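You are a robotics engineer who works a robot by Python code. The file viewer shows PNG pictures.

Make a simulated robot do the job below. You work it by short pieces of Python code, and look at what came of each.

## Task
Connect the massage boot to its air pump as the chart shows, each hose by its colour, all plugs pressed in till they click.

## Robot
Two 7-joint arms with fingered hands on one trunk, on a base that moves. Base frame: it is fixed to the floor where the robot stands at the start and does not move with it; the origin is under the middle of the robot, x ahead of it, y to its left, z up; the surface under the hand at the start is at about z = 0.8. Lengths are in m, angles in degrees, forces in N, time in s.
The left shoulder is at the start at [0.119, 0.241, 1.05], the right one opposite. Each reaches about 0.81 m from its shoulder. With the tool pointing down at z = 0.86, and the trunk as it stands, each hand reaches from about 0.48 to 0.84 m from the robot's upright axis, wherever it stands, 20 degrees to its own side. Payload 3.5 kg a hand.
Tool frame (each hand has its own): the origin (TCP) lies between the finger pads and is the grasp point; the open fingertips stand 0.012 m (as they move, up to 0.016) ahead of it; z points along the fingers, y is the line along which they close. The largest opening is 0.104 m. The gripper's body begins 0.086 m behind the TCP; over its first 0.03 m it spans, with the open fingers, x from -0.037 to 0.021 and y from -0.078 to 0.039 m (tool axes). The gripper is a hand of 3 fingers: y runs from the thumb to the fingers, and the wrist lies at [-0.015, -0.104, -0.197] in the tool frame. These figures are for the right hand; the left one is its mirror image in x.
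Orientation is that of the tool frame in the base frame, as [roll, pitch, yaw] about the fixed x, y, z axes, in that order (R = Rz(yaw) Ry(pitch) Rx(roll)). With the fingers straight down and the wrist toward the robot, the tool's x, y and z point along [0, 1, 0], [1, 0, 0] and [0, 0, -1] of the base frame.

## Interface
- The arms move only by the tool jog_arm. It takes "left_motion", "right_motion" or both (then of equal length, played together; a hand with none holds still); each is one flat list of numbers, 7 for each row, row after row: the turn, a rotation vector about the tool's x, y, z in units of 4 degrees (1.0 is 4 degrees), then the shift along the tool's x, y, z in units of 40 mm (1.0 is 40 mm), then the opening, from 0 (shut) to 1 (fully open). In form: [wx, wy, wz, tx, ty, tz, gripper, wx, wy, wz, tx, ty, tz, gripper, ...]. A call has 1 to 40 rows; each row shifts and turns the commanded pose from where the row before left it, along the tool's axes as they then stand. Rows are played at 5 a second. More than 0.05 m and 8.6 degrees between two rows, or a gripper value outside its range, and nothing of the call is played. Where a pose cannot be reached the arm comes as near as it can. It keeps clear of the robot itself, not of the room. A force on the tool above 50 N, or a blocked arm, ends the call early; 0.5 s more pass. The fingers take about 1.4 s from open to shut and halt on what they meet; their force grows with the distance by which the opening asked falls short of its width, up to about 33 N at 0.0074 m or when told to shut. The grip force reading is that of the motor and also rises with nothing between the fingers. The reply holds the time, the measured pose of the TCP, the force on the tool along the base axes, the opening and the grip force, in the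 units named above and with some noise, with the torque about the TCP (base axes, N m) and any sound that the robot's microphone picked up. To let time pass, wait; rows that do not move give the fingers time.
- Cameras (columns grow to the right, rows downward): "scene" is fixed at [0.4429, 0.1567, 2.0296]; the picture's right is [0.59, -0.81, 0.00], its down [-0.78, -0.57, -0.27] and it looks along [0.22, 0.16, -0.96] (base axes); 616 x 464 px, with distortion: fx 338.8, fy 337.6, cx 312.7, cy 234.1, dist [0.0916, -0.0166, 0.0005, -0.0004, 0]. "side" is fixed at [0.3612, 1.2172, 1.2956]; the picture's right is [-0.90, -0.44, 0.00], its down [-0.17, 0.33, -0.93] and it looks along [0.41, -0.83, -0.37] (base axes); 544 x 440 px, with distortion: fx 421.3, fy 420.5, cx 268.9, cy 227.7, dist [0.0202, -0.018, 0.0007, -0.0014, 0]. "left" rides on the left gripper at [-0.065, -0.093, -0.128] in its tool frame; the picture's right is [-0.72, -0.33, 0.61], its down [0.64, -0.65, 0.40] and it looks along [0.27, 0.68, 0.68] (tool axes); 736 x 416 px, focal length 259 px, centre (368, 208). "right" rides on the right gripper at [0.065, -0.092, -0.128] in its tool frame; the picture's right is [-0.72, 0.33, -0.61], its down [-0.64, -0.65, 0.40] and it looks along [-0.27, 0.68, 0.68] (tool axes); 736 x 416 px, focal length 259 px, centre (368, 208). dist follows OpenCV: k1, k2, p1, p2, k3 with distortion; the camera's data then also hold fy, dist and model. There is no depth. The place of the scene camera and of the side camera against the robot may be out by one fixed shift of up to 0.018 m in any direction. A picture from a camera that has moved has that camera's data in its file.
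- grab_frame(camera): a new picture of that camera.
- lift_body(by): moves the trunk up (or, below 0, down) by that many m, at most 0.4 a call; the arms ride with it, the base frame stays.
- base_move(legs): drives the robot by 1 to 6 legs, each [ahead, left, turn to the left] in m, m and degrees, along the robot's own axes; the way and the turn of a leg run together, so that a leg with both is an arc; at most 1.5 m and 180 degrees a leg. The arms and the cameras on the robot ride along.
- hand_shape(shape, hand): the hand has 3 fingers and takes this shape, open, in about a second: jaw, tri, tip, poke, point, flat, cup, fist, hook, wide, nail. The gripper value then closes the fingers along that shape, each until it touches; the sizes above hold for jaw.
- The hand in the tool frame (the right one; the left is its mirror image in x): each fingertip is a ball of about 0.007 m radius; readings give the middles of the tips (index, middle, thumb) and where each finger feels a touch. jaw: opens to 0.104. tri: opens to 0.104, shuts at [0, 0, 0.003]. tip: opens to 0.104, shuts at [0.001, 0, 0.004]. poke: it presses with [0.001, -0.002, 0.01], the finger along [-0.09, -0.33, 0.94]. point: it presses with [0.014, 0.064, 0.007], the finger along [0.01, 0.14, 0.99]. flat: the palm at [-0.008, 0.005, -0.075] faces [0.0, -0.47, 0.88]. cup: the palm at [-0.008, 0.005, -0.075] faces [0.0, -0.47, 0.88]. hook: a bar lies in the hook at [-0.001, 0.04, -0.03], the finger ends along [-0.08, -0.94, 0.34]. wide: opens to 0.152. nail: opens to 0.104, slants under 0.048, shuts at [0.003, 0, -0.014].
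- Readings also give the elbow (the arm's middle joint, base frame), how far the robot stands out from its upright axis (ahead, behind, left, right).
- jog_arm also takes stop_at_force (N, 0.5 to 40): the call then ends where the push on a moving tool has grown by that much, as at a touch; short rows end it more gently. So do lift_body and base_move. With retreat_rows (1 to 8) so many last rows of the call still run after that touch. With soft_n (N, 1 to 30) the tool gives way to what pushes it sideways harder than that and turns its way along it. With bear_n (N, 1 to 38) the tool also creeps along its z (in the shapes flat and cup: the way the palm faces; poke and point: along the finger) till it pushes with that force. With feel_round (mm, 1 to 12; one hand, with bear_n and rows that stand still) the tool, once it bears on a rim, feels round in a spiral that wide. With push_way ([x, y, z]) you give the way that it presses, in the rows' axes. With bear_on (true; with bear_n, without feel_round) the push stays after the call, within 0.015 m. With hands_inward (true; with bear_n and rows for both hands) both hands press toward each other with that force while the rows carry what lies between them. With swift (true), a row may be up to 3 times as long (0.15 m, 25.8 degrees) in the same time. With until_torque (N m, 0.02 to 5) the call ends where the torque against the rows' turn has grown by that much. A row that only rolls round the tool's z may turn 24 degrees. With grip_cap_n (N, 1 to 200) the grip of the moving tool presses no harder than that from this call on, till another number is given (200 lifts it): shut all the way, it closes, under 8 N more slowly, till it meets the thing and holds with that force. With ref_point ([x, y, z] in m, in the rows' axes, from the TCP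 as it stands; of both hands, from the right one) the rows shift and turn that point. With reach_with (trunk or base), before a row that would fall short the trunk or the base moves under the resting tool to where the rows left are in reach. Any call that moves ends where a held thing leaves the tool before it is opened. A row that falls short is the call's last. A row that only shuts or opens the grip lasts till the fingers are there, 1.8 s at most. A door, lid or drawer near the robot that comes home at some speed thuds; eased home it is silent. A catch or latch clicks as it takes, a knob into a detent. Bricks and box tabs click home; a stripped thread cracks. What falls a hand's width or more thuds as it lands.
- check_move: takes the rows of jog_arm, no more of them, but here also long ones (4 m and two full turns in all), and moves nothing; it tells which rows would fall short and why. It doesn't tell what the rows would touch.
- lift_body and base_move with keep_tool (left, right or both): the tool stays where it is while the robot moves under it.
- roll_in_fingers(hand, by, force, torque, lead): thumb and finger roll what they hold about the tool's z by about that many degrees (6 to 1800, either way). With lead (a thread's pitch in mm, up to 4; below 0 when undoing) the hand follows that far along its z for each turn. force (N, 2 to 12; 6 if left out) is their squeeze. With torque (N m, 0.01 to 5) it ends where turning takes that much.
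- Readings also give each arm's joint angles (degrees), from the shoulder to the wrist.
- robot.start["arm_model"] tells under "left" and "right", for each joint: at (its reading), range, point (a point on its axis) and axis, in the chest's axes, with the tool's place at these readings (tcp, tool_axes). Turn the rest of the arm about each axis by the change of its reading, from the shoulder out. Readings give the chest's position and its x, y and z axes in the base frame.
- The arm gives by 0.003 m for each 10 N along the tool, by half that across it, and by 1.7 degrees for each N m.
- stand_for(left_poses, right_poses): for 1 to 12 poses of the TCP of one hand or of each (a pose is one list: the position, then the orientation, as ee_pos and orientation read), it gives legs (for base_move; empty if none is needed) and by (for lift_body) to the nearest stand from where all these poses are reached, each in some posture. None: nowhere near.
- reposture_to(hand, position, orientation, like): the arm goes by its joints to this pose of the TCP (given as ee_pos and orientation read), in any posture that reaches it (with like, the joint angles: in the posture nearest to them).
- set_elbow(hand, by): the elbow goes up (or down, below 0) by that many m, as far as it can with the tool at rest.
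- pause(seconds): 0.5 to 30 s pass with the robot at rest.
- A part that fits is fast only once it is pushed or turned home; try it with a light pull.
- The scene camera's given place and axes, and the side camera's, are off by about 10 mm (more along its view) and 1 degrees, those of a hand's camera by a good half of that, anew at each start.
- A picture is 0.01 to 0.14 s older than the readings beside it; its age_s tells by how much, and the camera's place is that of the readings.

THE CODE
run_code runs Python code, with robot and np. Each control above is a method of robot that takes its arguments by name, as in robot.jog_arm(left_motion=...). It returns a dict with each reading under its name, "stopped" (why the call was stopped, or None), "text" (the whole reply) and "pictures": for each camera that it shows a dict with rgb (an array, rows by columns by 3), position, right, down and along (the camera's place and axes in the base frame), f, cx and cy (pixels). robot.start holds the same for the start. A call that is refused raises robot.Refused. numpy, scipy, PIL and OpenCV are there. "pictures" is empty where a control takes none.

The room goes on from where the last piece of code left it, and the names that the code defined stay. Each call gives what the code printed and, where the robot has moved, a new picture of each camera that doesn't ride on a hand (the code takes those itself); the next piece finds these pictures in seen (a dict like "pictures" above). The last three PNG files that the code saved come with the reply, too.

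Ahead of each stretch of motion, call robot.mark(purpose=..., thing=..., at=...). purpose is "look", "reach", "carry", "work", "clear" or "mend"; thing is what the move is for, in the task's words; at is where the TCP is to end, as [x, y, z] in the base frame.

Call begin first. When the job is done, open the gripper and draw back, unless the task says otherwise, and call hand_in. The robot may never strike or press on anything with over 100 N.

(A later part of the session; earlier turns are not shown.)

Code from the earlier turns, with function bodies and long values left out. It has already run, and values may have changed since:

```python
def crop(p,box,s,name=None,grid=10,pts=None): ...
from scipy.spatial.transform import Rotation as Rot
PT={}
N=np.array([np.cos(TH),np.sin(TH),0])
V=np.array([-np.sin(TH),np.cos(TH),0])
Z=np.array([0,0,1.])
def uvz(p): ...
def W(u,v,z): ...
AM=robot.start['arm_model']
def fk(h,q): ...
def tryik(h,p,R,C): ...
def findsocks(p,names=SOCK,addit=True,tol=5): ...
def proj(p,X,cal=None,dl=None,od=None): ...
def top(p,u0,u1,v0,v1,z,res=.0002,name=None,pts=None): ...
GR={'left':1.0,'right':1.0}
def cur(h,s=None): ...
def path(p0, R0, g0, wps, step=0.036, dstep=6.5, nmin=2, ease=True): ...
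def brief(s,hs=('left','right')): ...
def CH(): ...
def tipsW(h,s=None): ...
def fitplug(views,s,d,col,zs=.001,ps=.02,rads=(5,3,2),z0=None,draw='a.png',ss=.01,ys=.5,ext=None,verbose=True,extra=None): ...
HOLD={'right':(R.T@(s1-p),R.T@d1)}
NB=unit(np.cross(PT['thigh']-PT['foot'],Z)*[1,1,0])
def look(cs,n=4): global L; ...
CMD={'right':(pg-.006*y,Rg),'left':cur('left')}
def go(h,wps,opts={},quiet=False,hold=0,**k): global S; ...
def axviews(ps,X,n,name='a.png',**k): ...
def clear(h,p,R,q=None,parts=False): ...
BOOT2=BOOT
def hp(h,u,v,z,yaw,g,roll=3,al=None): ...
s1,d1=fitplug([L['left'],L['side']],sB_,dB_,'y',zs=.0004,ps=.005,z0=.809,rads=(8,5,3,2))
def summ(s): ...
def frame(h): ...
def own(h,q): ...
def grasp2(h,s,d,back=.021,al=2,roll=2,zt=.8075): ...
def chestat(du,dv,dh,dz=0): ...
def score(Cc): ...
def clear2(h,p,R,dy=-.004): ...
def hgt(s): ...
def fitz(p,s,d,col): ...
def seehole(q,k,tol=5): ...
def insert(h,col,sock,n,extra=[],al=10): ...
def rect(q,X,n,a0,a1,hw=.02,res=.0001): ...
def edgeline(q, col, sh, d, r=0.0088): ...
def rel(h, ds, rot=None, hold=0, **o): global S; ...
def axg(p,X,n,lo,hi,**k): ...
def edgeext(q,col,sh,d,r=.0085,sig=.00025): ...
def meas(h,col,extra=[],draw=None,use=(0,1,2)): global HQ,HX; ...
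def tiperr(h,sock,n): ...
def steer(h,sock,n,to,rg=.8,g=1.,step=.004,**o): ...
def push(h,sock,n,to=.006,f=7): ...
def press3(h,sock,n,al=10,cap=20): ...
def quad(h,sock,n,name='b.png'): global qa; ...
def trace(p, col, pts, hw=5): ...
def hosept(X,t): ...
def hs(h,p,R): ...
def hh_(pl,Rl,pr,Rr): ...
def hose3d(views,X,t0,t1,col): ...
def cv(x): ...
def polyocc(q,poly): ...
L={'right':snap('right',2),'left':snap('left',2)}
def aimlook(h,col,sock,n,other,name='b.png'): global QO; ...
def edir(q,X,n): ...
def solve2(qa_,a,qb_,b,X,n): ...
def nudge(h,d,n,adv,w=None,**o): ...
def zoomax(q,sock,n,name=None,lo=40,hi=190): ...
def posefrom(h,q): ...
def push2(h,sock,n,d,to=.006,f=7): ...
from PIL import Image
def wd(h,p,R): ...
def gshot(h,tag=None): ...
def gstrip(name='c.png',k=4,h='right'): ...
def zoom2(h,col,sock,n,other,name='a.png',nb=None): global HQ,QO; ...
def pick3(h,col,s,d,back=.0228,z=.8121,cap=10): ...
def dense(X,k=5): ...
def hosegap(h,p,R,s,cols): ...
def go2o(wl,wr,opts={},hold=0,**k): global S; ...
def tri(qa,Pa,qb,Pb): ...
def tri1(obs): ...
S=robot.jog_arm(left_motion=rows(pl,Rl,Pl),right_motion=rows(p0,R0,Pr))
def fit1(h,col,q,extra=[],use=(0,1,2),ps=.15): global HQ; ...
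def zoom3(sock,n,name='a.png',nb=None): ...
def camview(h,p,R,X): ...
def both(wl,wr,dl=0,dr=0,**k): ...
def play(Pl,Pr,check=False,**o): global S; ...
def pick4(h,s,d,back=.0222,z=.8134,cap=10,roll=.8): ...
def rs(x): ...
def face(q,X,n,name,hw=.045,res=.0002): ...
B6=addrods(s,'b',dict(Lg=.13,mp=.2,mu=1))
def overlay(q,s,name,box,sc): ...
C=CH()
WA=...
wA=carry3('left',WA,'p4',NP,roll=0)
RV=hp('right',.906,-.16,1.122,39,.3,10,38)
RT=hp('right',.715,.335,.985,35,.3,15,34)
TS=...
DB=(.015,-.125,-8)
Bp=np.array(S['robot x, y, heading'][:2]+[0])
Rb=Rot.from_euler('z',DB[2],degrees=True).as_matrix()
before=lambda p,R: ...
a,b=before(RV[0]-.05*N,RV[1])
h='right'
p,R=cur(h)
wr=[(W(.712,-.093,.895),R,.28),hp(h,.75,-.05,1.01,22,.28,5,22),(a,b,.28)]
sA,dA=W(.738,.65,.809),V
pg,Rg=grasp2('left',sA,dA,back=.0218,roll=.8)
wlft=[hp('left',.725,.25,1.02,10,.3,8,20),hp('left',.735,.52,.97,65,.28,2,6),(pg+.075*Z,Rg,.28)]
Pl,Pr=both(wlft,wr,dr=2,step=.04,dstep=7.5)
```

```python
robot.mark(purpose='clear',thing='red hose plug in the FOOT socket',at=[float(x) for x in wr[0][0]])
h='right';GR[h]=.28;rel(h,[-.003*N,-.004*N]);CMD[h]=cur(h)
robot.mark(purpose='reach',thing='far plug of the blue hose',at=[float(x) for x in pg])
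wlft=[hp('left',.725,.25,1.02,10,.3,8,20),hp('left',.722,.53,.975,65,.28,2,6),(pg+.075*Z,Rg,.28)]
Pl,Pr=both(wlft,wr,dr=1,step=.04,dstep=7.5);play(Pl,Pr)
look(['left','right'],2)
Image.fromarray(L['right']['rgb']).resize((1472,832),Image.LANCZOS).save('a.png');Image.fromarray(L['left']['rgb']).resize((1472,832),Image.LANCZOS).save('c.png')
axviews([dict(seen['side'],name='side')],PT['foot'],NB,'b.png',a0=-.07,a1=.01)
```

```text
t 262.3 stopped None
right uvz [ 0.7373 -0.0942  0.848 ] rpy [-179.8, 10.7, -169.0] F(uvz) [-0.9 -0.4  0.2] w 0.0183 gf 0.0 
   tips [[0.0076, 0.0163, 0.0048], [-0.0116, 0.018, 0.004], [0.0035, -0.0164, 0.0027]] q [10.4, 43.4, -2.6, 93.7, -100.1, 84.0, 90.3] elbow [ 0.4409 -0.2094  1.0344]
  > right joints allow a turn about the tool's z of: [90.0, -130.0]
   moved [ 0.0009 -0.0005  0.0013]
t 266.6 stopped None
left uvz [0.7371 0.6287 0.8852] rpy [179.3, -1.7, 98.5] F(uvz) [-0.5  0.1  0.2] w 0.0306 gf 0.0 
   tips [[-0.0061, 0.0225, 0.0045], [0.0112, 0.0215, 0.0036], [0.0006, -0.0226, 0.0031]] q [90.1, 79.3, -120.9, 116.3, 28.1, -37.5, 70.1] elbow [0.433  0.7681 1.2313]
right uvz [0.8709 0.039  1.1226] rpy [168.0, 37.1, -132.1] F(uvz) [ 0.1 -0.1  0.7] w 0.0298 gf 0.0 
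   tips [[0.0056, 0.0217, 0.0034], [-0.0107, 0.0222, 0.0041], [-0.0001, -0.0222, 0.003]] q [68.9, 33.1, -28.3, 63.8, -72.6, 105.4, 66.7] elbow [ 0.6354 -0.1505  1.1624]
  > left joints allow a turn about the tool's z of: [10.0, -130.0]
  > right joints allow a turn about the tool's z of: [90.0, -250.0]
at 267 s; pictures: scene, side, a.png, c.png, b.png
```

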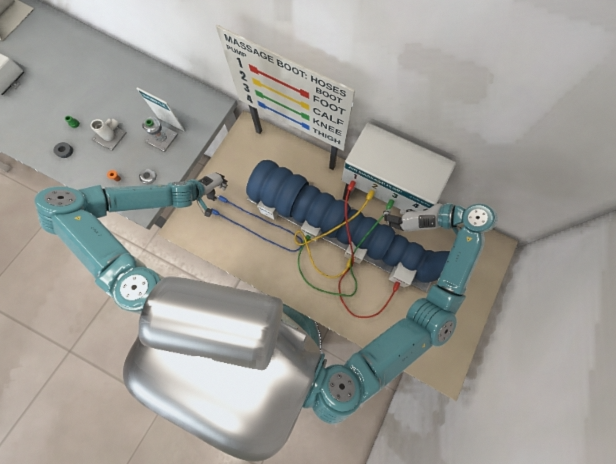

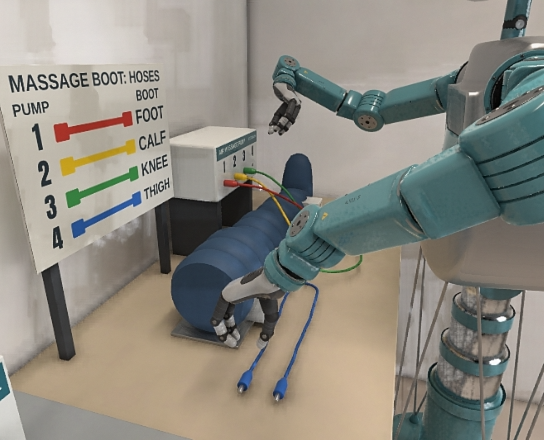

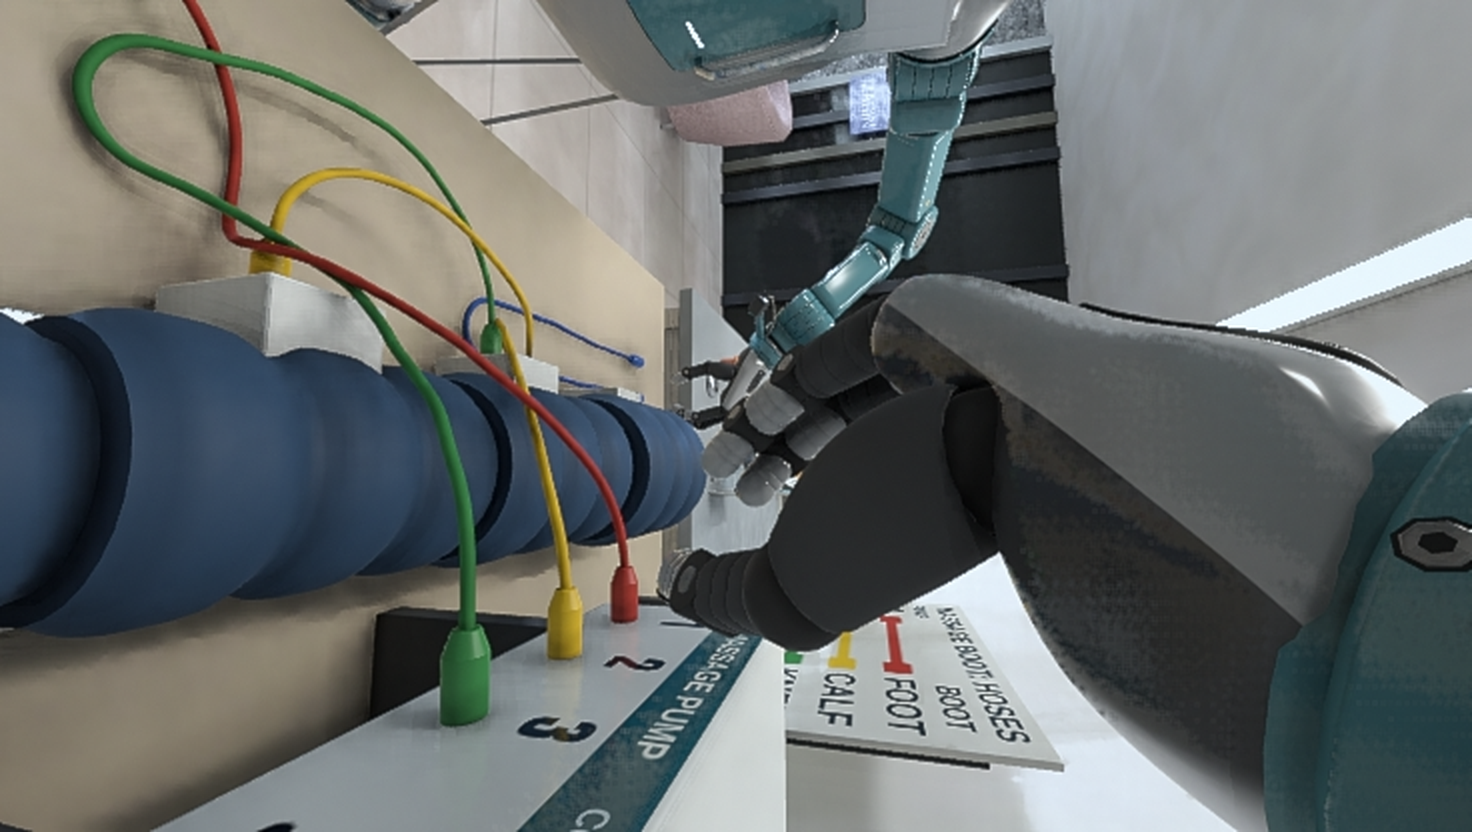

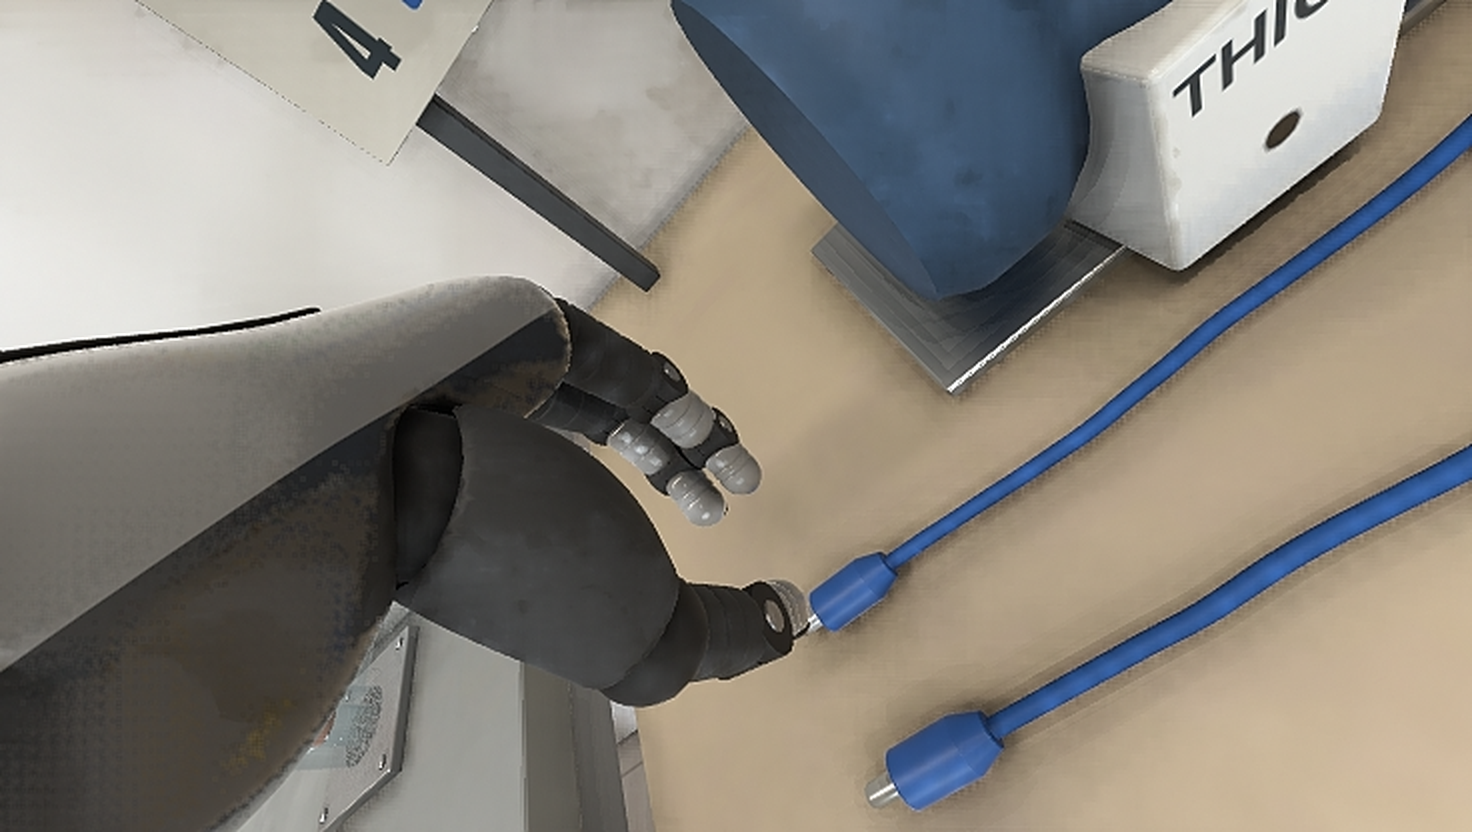

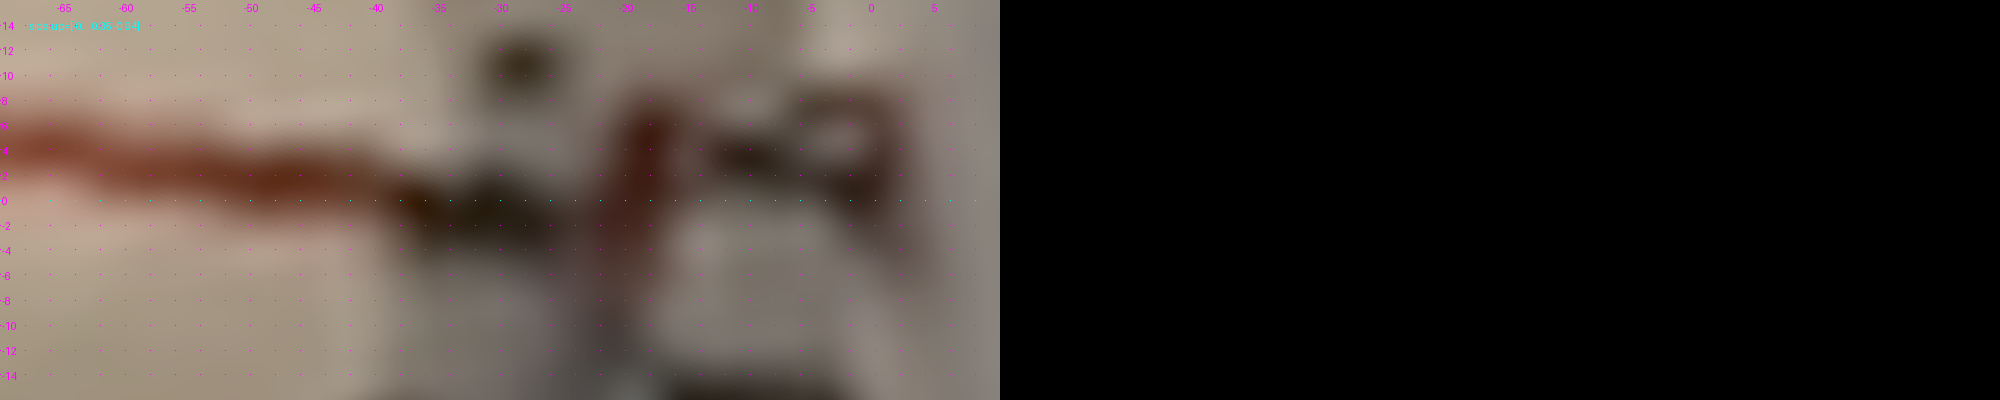

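```python
C=CH();_,_,P,Ax=fk('right',np.array(S['right_joint angles']));Pw=P@C[1].T+C[0]
aft=lambda p:Bp+DB[0]*N+DB[1]*V+Rb@(p-Bp)
print([np.round(uvz(aft(x)),3) for x in Pw[[1,3,5]]],np.round(uvz(hs('right',*RV[:2])[0][-1]),3),S['stands out'])
sA,dA=fitplug([own('left',L['left'])],sA,dA,'b',z0=.809,zs=.0003,draw='b.png')
print(seehole(L['left'],'thigh',tol=8))
q=dict(seen['scene'],name='scene');look(['scene','side']);q=L['scene']
pts=[W(u,-.45,z) for u,z in[(1.12,.8),(1.12,1.0),(1.12,1.2),(1.12,1.4),(.8,0),(.5,0),(.2,0)]]
crop(q,(380,150,616,464),3.5,'a.png',pts=proj(q,np.array(pts)));crop(L['side'],(150,0,450,260),3.5,'c.png',pts=proj(L['side'],np.array(pts)))
```

```text
[array([ 0.366, -0.137,  1.255]), array([ 0.593, -0.316,  1.163]), array([ 0.852, -0.33 ,  1.268])] [ 0.903 -0.331  1.266] [0.608, 0.24, 0.6, 0.467]
shoulder [0.738  0.6506 0.8089] yaw 91.1 pitch 0.1 sd [0.0003 0.0003 0.0003] [0.9 1.1] n [70] rms 0.35
left thigh [640.8  64.6] off [-4.2  0.9] area 147 dep 0.14
    thigh [0.758  0.4469 0.842 ]
True
at 267 s; pictures: b.png, a.png, c.png
```

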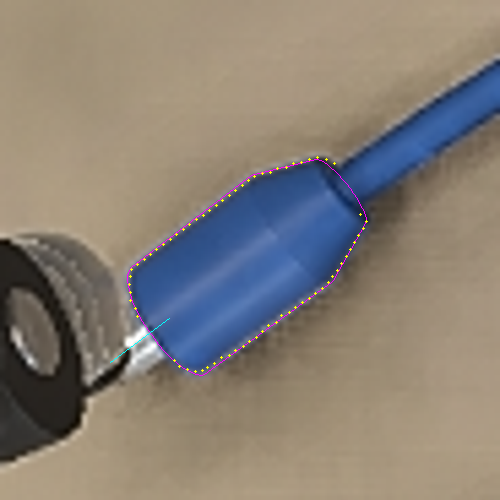

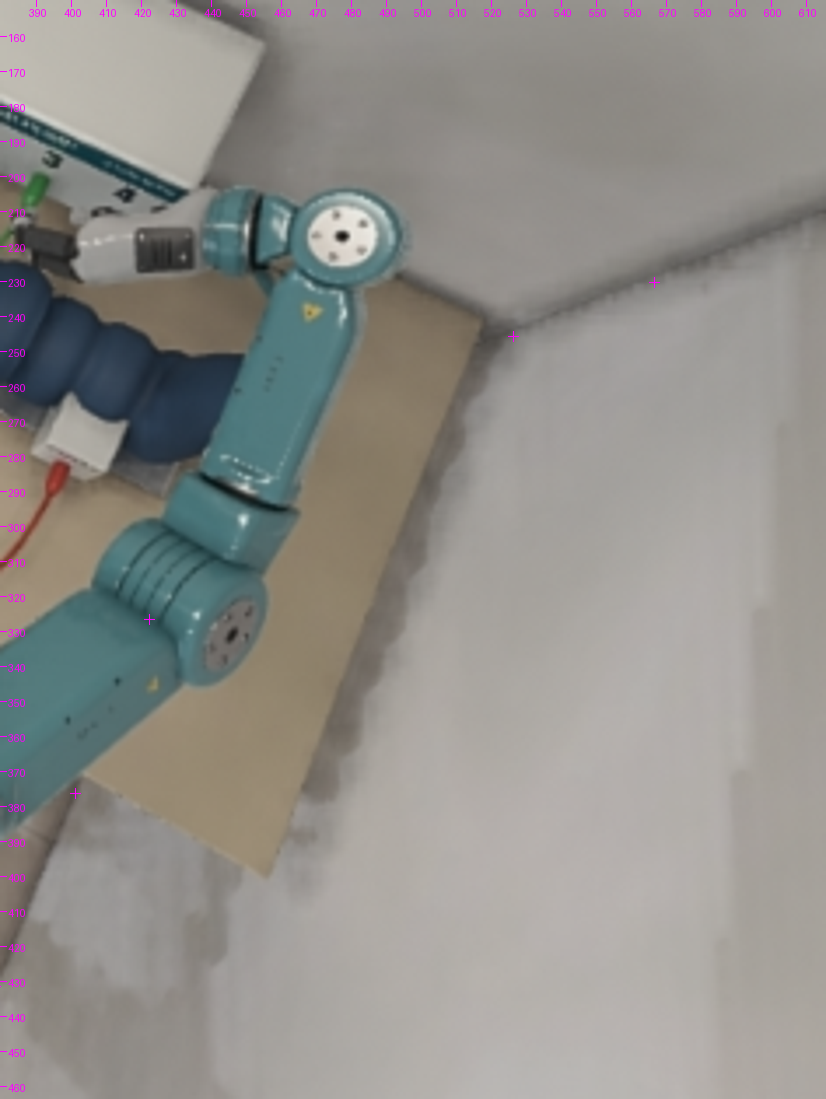

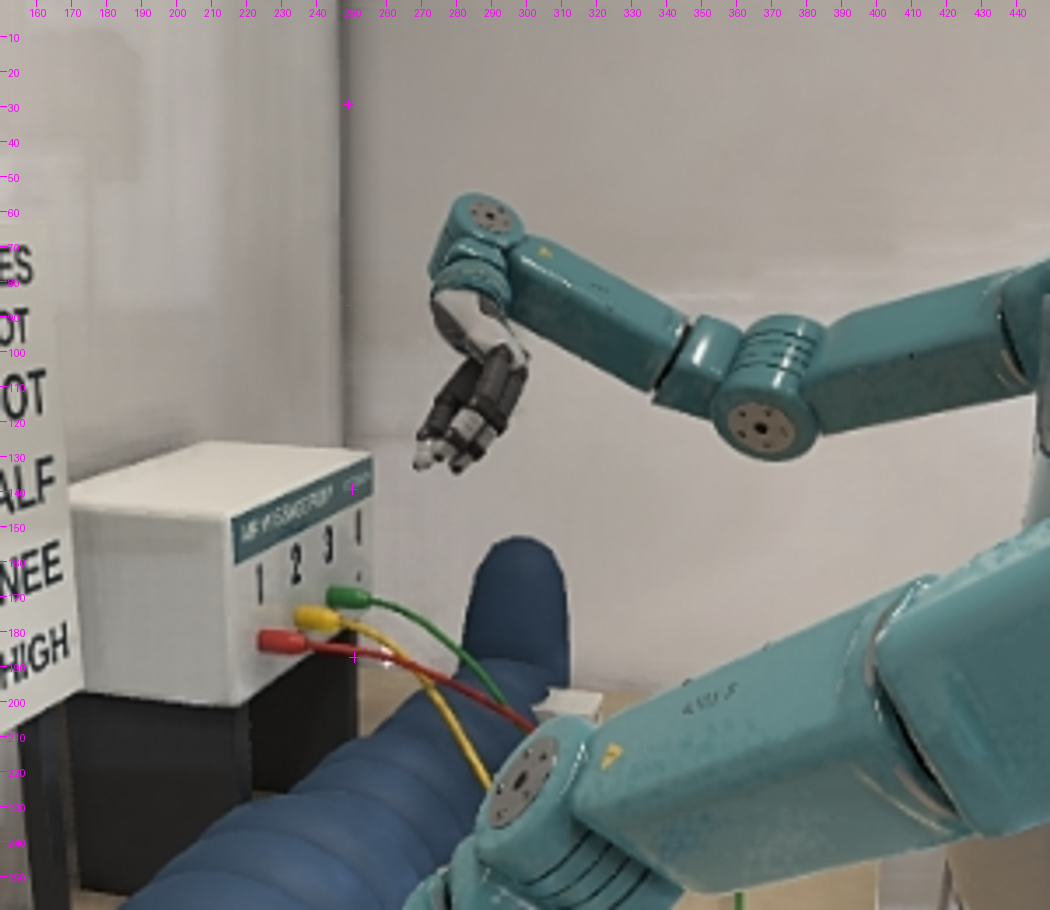

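```python
robot.mark(purpose='reach',thing='far plug of the blue hose (stand from which pump socket 4 is in reach)',at=[float(x) for x in pg])
S=robot.base_move(legs=[[.017,-.1245,-8.]],keep_tool='left');brief(S)
print(S['robot x, y, heading'],uvz(np.array(S['robot x, y, heading'][:2]+[0])))
for k in('left','right'): CMD[k]=cur(k)
C=CH();print(score(C),[round(tryik(hh,p,R,C)[0]) for hh,p,R in TS.values()])
look(['left','right'],2)
sA,dA=fitplug([own('left',L['left'])],sA,dA,'b',z0=.809,zs=.0003,draw='b.png')
print(findsocks(L['left'],['thigh'],addit=False,tol=8),findsocks(L['right'],['p4'],addit=False,tol=8))
Image.fromarray(L['right']['rgb']).resize((1472,832),Image.LANCZOS).save('a.png')
```

```text
t 269.9 stopped None
left uvz [0.7369 0.6293 0.8852] rpy [179.3, -1.6, 98.6] F(uvz) [ 0.1 -0.5  0.3] w 0.0306 gf 0.1 
   tips [[-0.0061, 0.0225, 0.0045], [0.0112, 0.0215, 0.0036], [0.0006, -0.0226, 0.0031]] q [83.2, 102.1, -115.0, 103.2, 60.7, -17.8, 27.6] elbow [0.4027 0.6442 1.2498]
right uvz [ 0.851  -0.1591  1.1234] rpy [167.9, 37.1, -140.2] F(uvz) [-0.2 -0.4 -0.6] w 0.0298 gf 0.0 
   tips [[0.0056, 0.0217, 0.0034], [-0.0107, 0.0222, 0.0041], [-0.0001, -0.0222, 0.003]] q [69.8, 34.0, -30.2, 63.9, -70.9, 104.5, 66.7] elbow [ 0.5921 -0.3213  1.1638]
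[0.317, 0.1561, 2.3] [0.3363 0.1084 0.    ]
pickA 0.443 hi 0.343 over 0.566 p4 0.555 p4a 0.572 pickB 0.377 thigh 0.425 RV 0.575 RT 0.482 [51, 25, 13, 23, 18, 33, 46, 18, 12]
shoulder [0.738  0.6507 0.8089] yaw 91.1 pitch 0.2 sd [0.0003 0.0003 0.0003] [0.9 1.1] n [70] rms 0.34
left thigh [641.4  64.2] off [ 1.7 -1.4] area 161 dep 0.14
right p4 [312. 307.] off [-0.7 -0.4] area 12 dep 0.34
{'thigh': array([641.3553,  64.2214])} {'p4': array([312.035 , 307.0016])}
at 270 s; pictures: scene, side, b.png, a.png
```

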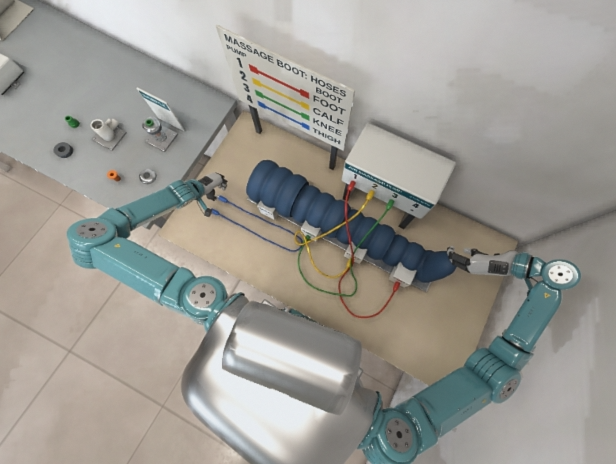

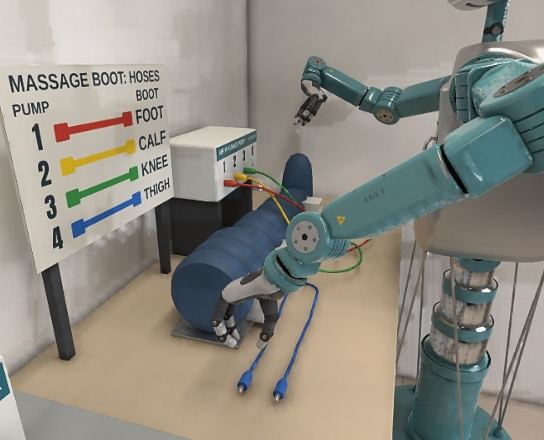

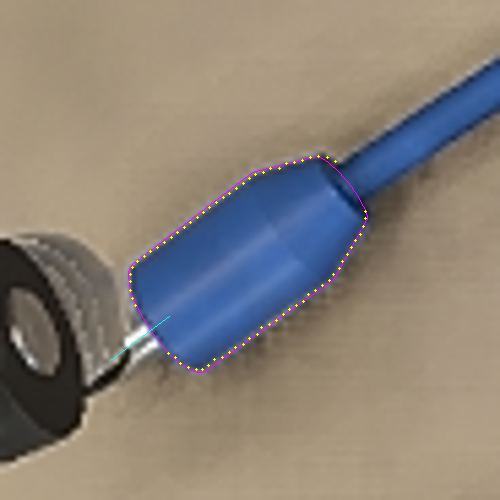

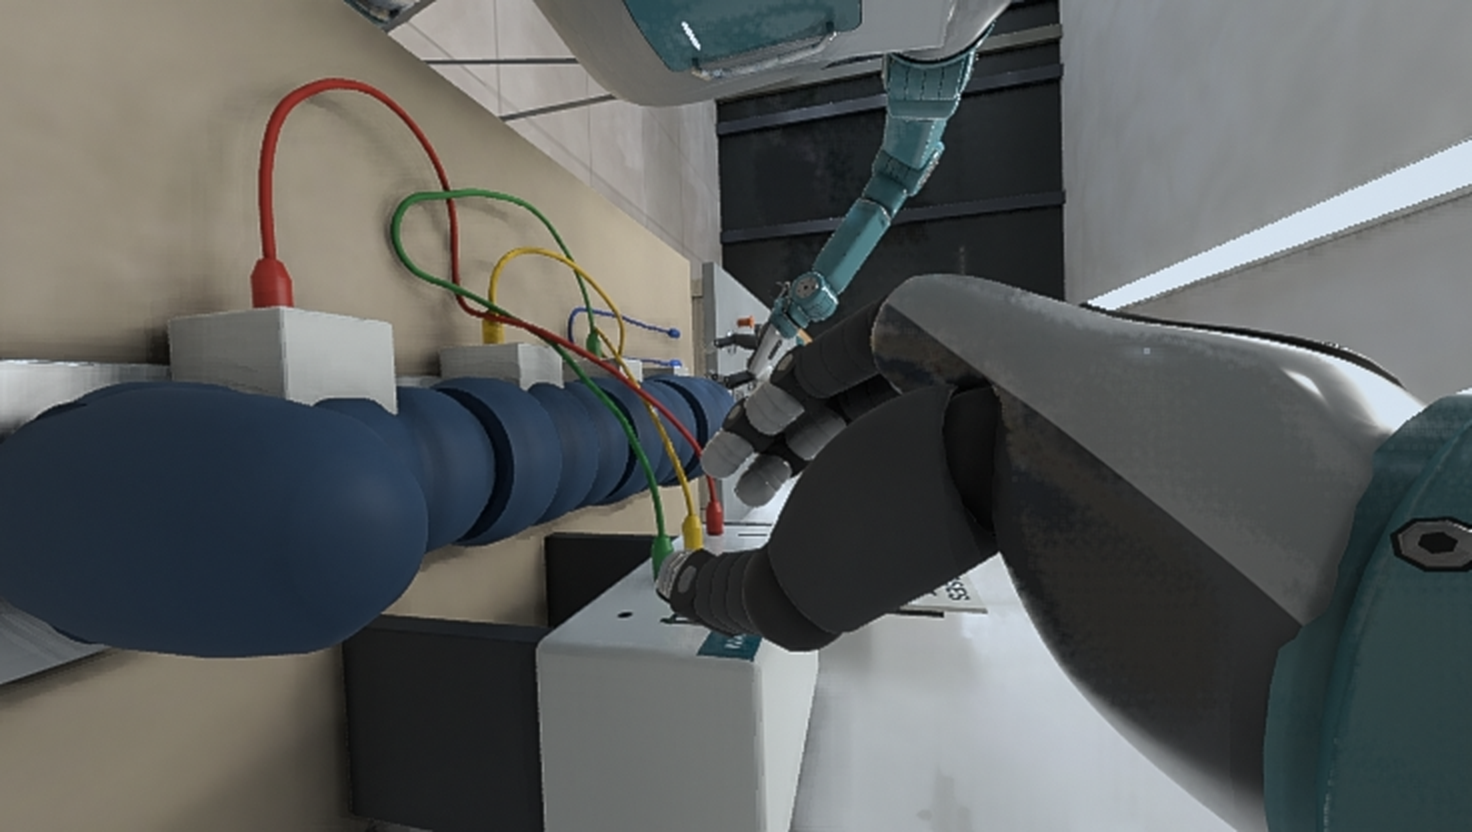

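```python
import inspect
print(cur('left'),cur('right'))
print(sA,dA,GR,HOLD)
from PIL import Image
for c in ['scene','left','right']:
    p=robot.grab_frame(camera=c)['pictures'][c]
    Image.fromarray(p['rgb']).resize((p['rgb'].shape[1]*2,p['rgb'].shape[0]*2)).save(c+'.png')
```

```text
(array([0.6377, 0.7296, 0.8852]), array([[-0.1495,  0.9887,  0.0079],
       [ 0.9884,  0.1492,  0.0294],
       [ 0.0279,  0.0122, -0.9995]])) (array([ 0.8651, -0.0338,  1.1234]), array([[-0.6128, -0.723 ,  0.319 ],
       [-0.5105,  0.6703,  0.5386],
       [-0.6032,  0.1672, -0.7799]]))
[0.6357 0.751  0.8089] [-0.165   0.9863  0.0032] {'left': 0.28, 'right': 0.28} {'right': (array([-0.0225, -0.0006,  0.005 ]), array([-0.9976, -0.0256,  0.0648])), 'left': (array([ 0.0218, -0.001 ,  0.0044]), array([ 0.9987, -0.0401,  0.0301]))}
at 270 s; pictures: scene.png, left.png, right.png
```

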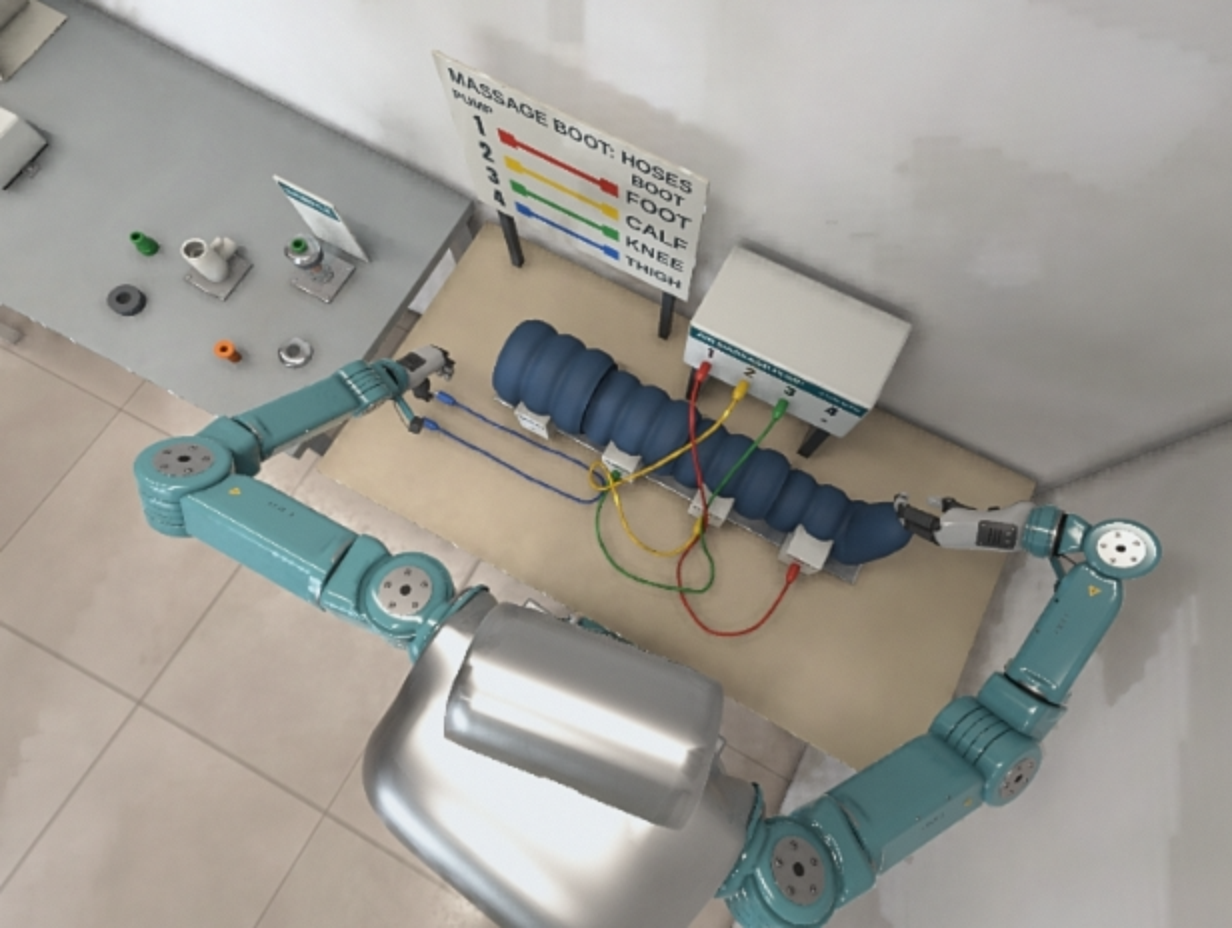

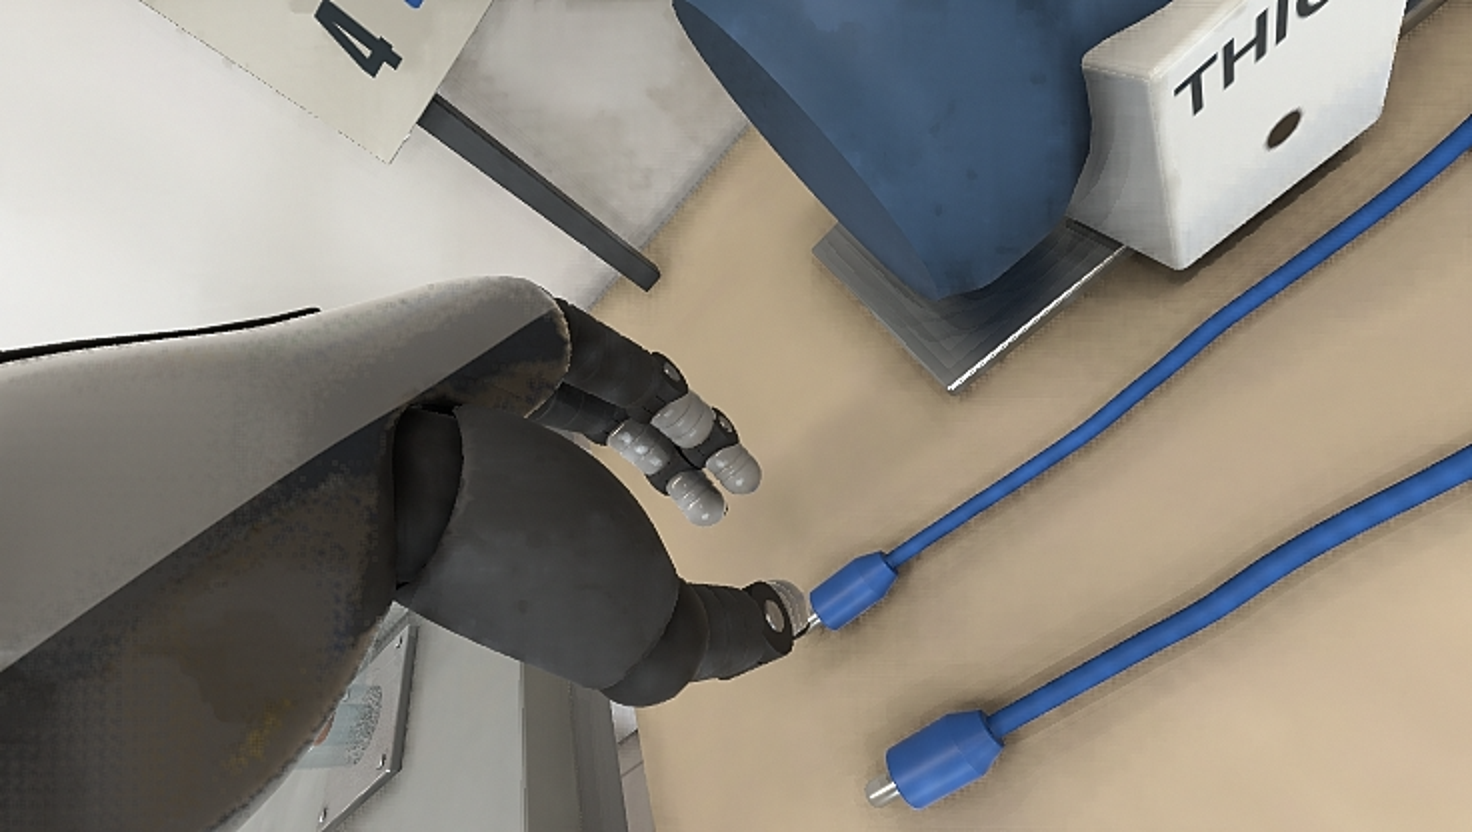

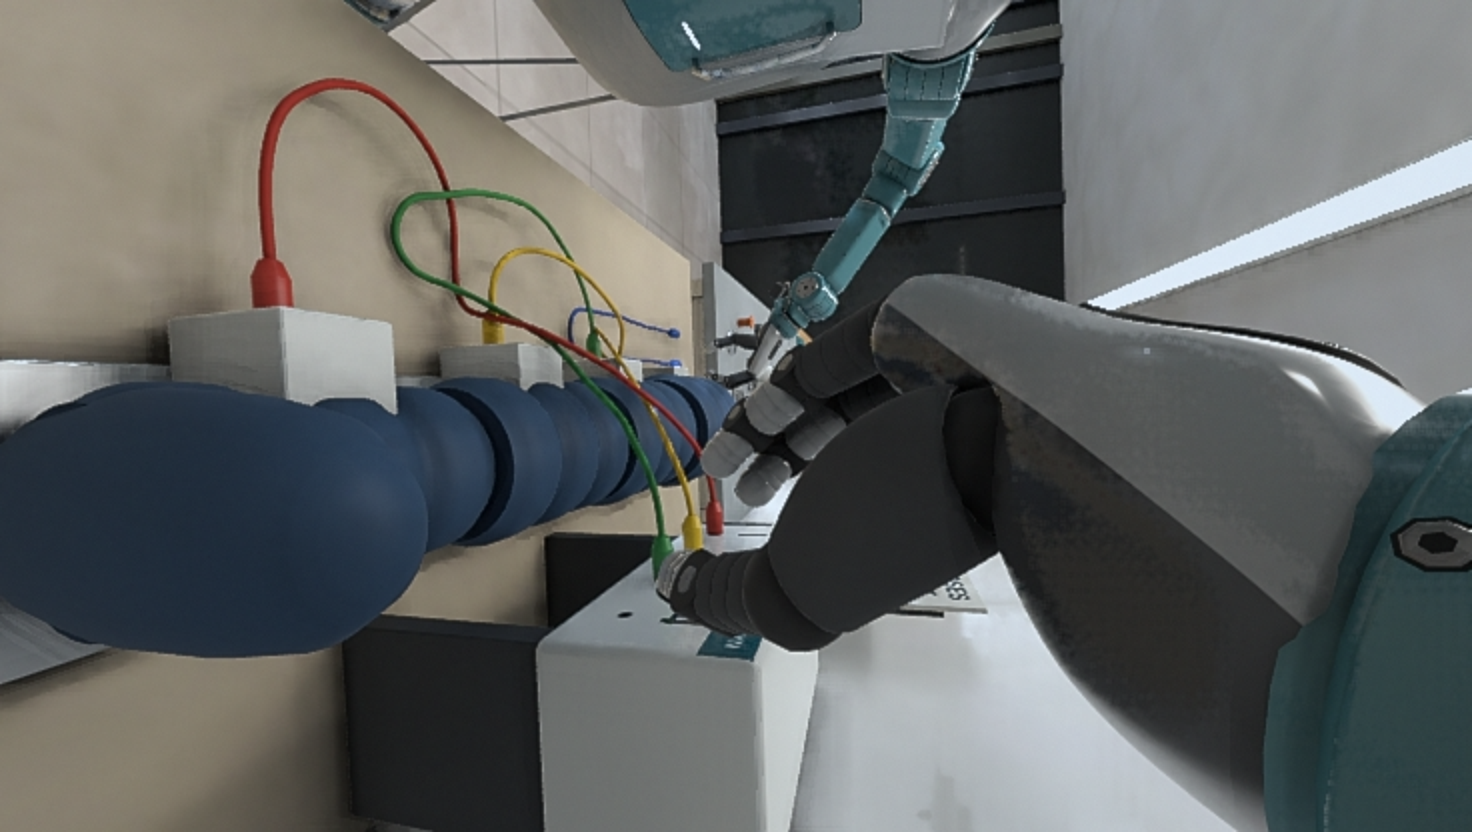

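```python
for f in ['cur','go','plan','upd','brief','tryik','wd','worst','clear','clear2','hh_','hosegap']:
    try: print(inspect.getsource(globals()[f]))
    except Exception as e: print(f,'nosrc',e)
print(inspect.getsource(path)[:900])
print(WA,uvz(RV[0]),RV[2])
print(S['text'])
```

```text
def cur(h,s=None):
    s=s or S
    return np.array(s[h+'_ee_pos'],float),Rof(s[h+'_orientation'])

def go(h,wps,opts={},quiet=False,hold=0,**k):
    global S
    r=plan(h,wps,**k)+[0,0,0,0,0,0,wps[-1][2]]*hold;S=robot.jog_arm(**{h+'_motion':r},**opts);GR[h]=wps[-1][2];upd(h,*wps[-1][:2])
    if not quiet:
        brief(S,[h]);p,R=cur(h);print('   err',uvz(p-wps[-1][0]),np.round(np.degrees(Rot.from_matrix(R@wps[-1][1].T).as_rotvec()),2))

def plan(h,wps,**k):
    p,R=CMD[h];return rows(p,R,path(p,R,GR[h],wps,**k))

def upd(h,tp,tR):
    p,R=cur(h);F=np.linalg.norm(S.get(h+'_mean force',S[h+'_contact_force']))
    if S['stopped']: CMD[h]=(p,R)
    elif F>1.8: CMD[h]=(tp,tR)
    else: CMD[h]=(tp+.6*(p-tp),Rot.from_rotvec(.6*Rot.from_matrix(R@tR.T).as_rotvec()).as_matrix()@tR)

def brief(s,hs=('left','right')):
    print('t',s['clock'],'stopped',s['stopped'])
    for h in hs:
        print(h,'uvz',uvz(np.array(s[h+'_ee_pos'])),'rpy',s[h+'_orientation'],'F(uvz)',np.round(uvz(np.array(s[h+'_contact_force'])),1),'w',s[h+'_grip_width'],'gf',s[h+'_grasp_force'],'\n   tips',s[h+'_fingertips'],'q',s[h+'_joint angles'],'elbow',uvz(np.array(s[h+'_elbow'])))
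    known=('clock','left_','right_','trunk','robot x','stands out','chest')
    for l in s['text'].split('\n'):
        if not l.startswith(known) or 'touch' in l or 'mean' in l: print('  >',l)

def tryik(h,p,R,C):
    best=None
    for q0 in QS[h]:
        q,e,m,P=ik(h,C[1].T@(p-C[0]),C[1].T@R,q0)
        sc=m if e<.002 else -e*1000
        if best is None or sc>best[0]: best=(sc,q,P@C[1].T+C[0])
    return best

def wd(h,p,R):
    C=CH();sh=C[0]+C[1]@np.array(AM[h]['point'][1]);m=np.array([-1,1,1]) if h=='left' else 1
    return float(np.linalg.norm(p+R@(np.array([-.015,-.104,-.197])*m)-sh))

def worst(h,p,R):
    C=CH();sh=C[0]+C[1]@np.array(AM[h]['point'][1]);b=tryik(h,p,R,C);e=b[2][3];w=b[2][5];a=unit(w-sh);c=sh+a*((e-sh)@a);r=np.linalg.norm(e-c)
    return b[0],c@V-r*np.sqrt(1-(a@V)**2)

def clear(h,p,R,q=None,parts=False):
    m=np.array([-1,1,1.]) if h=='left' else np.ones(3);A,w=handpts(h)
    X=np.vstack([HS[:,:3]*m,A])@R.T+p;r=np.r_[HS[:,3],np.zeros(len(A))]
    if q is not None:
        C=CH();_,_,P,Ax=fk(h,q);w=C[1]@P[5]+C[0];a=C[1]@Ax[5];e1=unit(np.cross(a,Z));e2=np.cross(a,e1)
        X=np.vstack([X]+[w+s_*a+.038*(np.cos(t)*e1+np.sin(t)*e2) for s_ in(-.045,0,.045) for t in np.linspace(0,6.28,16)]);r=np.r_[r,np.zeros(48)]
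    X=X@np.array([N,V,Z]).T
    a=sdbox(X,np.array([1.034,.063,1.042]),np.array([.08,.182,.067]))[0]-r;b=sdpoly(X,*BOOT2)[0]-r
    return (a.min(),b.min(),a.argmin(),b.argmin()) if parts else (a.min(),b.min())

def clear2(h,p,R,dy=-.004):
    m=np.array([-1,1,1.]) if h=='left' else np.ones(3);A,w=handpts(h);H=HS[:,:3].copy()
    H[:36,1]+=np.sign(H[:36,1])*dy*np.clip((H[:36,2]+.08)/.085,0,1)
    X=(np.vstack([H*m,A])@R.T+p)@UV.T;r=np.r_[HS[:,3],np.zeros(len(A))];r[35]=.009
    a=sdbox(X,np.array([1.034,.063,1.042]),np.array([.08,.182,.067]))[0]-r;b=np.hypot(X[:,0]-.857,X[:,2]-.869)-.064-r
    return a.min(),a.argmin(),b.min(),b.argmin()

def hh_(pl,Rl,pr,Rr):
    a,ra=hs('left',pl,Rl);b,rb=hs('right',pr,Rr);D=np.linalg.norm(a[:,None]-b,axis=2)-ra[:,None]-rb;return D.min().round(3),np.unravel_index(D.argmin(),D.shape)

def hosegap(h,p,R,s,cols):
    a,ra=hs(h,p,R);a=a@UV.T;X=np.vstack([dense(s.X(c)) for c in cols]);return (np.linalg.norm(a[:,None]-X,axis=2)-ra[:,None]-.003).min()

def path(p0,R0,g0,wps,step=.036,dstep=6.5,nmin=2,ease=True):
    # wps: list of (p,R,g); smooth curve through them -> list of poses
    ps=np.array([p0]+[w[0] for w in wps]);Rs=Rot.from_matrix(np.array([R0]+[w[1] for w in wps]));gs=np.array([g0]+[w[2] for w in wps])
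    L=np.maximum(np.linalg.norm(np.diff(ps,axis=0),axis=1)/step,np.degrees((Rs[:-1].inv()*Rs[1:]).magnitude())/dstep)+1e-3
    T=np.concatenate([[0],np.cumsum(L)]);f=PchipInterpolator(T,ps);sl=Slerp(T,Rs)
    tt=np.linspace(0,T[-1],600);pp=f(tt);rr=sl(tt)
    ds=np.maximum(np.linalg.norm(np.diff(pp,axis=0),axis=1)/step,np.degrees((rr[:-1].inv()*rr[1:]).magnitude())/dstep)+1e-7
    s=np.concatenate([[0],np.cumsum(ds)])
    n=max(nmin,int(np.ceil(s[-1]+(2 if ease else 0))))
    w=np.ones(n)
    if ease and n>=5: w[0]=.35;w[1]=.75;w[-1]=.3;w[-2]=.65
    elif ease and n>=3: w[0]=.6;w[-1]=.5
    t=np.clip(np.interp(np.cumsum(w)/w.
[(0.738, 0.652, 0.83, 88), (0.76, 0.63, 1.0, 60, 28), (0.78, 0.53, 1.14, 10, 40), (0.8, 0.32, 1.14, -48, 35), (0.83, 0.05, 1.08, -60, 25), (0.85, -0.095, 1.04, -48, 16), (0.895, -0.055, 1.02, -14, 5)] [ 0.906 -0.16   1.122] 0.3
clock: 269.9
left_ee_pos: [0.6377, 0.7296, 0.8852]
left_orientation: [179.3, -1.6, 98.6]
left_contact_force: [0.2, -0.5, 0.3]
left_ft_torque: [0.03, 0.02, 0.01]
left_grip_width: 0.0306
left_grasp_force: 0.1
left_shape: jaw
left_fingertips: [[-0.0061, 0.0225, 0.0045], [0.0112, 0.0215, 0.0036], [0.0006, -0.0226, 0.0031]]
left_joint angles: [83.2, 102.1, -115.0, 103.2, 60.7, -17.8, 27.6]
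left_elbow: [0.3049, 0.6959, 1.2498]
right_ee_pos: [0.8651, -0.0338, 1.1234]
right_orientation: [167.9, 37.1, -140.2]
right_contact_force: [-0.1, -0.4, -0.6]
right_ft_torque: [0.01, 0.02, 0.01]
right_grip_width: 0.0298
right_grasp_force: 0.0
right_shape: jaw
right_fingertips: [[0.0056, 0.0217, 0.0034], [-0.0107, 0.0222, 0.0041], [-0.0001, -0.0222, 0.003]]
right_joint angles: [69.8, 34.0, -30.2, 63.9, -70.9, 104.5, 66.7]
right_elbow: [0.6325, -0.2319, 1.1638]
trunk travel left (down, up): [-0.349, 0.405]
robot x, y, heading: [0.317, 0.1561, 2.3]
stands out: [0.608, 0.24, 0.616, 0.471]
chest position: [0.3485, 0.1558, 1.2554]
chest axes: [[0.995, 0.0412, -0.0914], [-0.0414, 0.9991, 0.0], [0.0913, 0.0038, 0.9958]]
at 270 s; pictures: none, as the robot has not moved
```

```python
robot.mark(purpose='reach',thing='blue hose plug for pump socket 4',at=[float(x) for x in grasp2('left',sA,dA,back=.022,roll=.8)[0]])
h='left'
pg,Rg=grasp2(h,sA,dA,back=.022,roll=.8);pg[2]=.8128
go(h,[(pg+.012*Z,Rg,GR[h]),(pg,Rg,GR[h])],step=.018)
q=frame(h);Image.fromarray(q['rgb']).crop((290,170,490,330)).resize((1200,960),Image.BICUBIC).save('b.png')
print('tips z',[round(float(t[2]),4) for t in tipsW(h)])
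s1,d1=fitplug([own(h,q)],sA,dA,'blue',zs=.0005,ss=.003,ps=.03,ys=.1,rads=(6,4,2),draw='a.png')
p,R=cur(h);print(R.T@(s1-p),R.T@d1,uvz(s1),uvz(d1))
```

```text
t 271.5 stopped None
left uvz [0.7392 0.6285 0.8135] rpy [179.0, -1.9, 99.3] F(uvz) [-0.7  0.3 -0.4] w 0.0306 gf 0.0 
   tips [[-0.0061, 0.0225, 0.0045], [0.0112, 0.0215, 0.0036], [0.0006, -0.0226, 0.0031]] q [101.0, 90.8, -147.9, 93.6, 0.6, -9.0, 93.1] elbow [0.4594 0.6389 1.231 ]
  > left joints allow a turn about the tool's z of: [150.0, -190.0]
   err [ 0.0008 -0.0002  0.0007] [-0.07 -0.21 -0.23]
tips z [0.8092, 0.8106, 0.81]
Traceback (most recent call last):
  File "code231", line 7, in <module>
    s1,d1=fitplug([own(h,q)],sA,dA,'blue',zs=.0005,ss=.003,ps=.03,ys=.1,rads=(6,4,2),draw='a.png')
          ~~~~~~~^^^^^^^^^^^^^^^^^^^^^^^^^^^^^^^^^^^^^^^^^^^^^^^^^^^^^^^^^^^^^^^^^^^^^^^^^^^^^^^^^
  File "code20", line 7, in fitplug
    E=[edges(p,x[:3],dirv(*x[3:5]),col,None,rad) for p in views]
       ~~~~~^^^^^^^^^^^^^^^^^^^^^^^^^^^^^^^^^^^^
  File "code16", line 13, in edges
    m=colm(pr,col)
  File "code15", line 12, in colm
    return {'g':(G-np.maximum(R,B))/T/.09,'r':(R-G)/T/.2,'b':(B-R)/T/.12,'y':((R+G)/2-B-.09*T)/T/.14}[col]
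           ~~~~~~~~~~~~~~~~~~~~~~~~~~~~~~~~~~~~~~~~~~~~~~~~~~~~~~~~~~~~~~~~~~~~~~~~~~~~~~~~~~~~~~~~~~^^^^^
KeyError: 'blue'
at 272 s; pictures: scene, side, b.png
```

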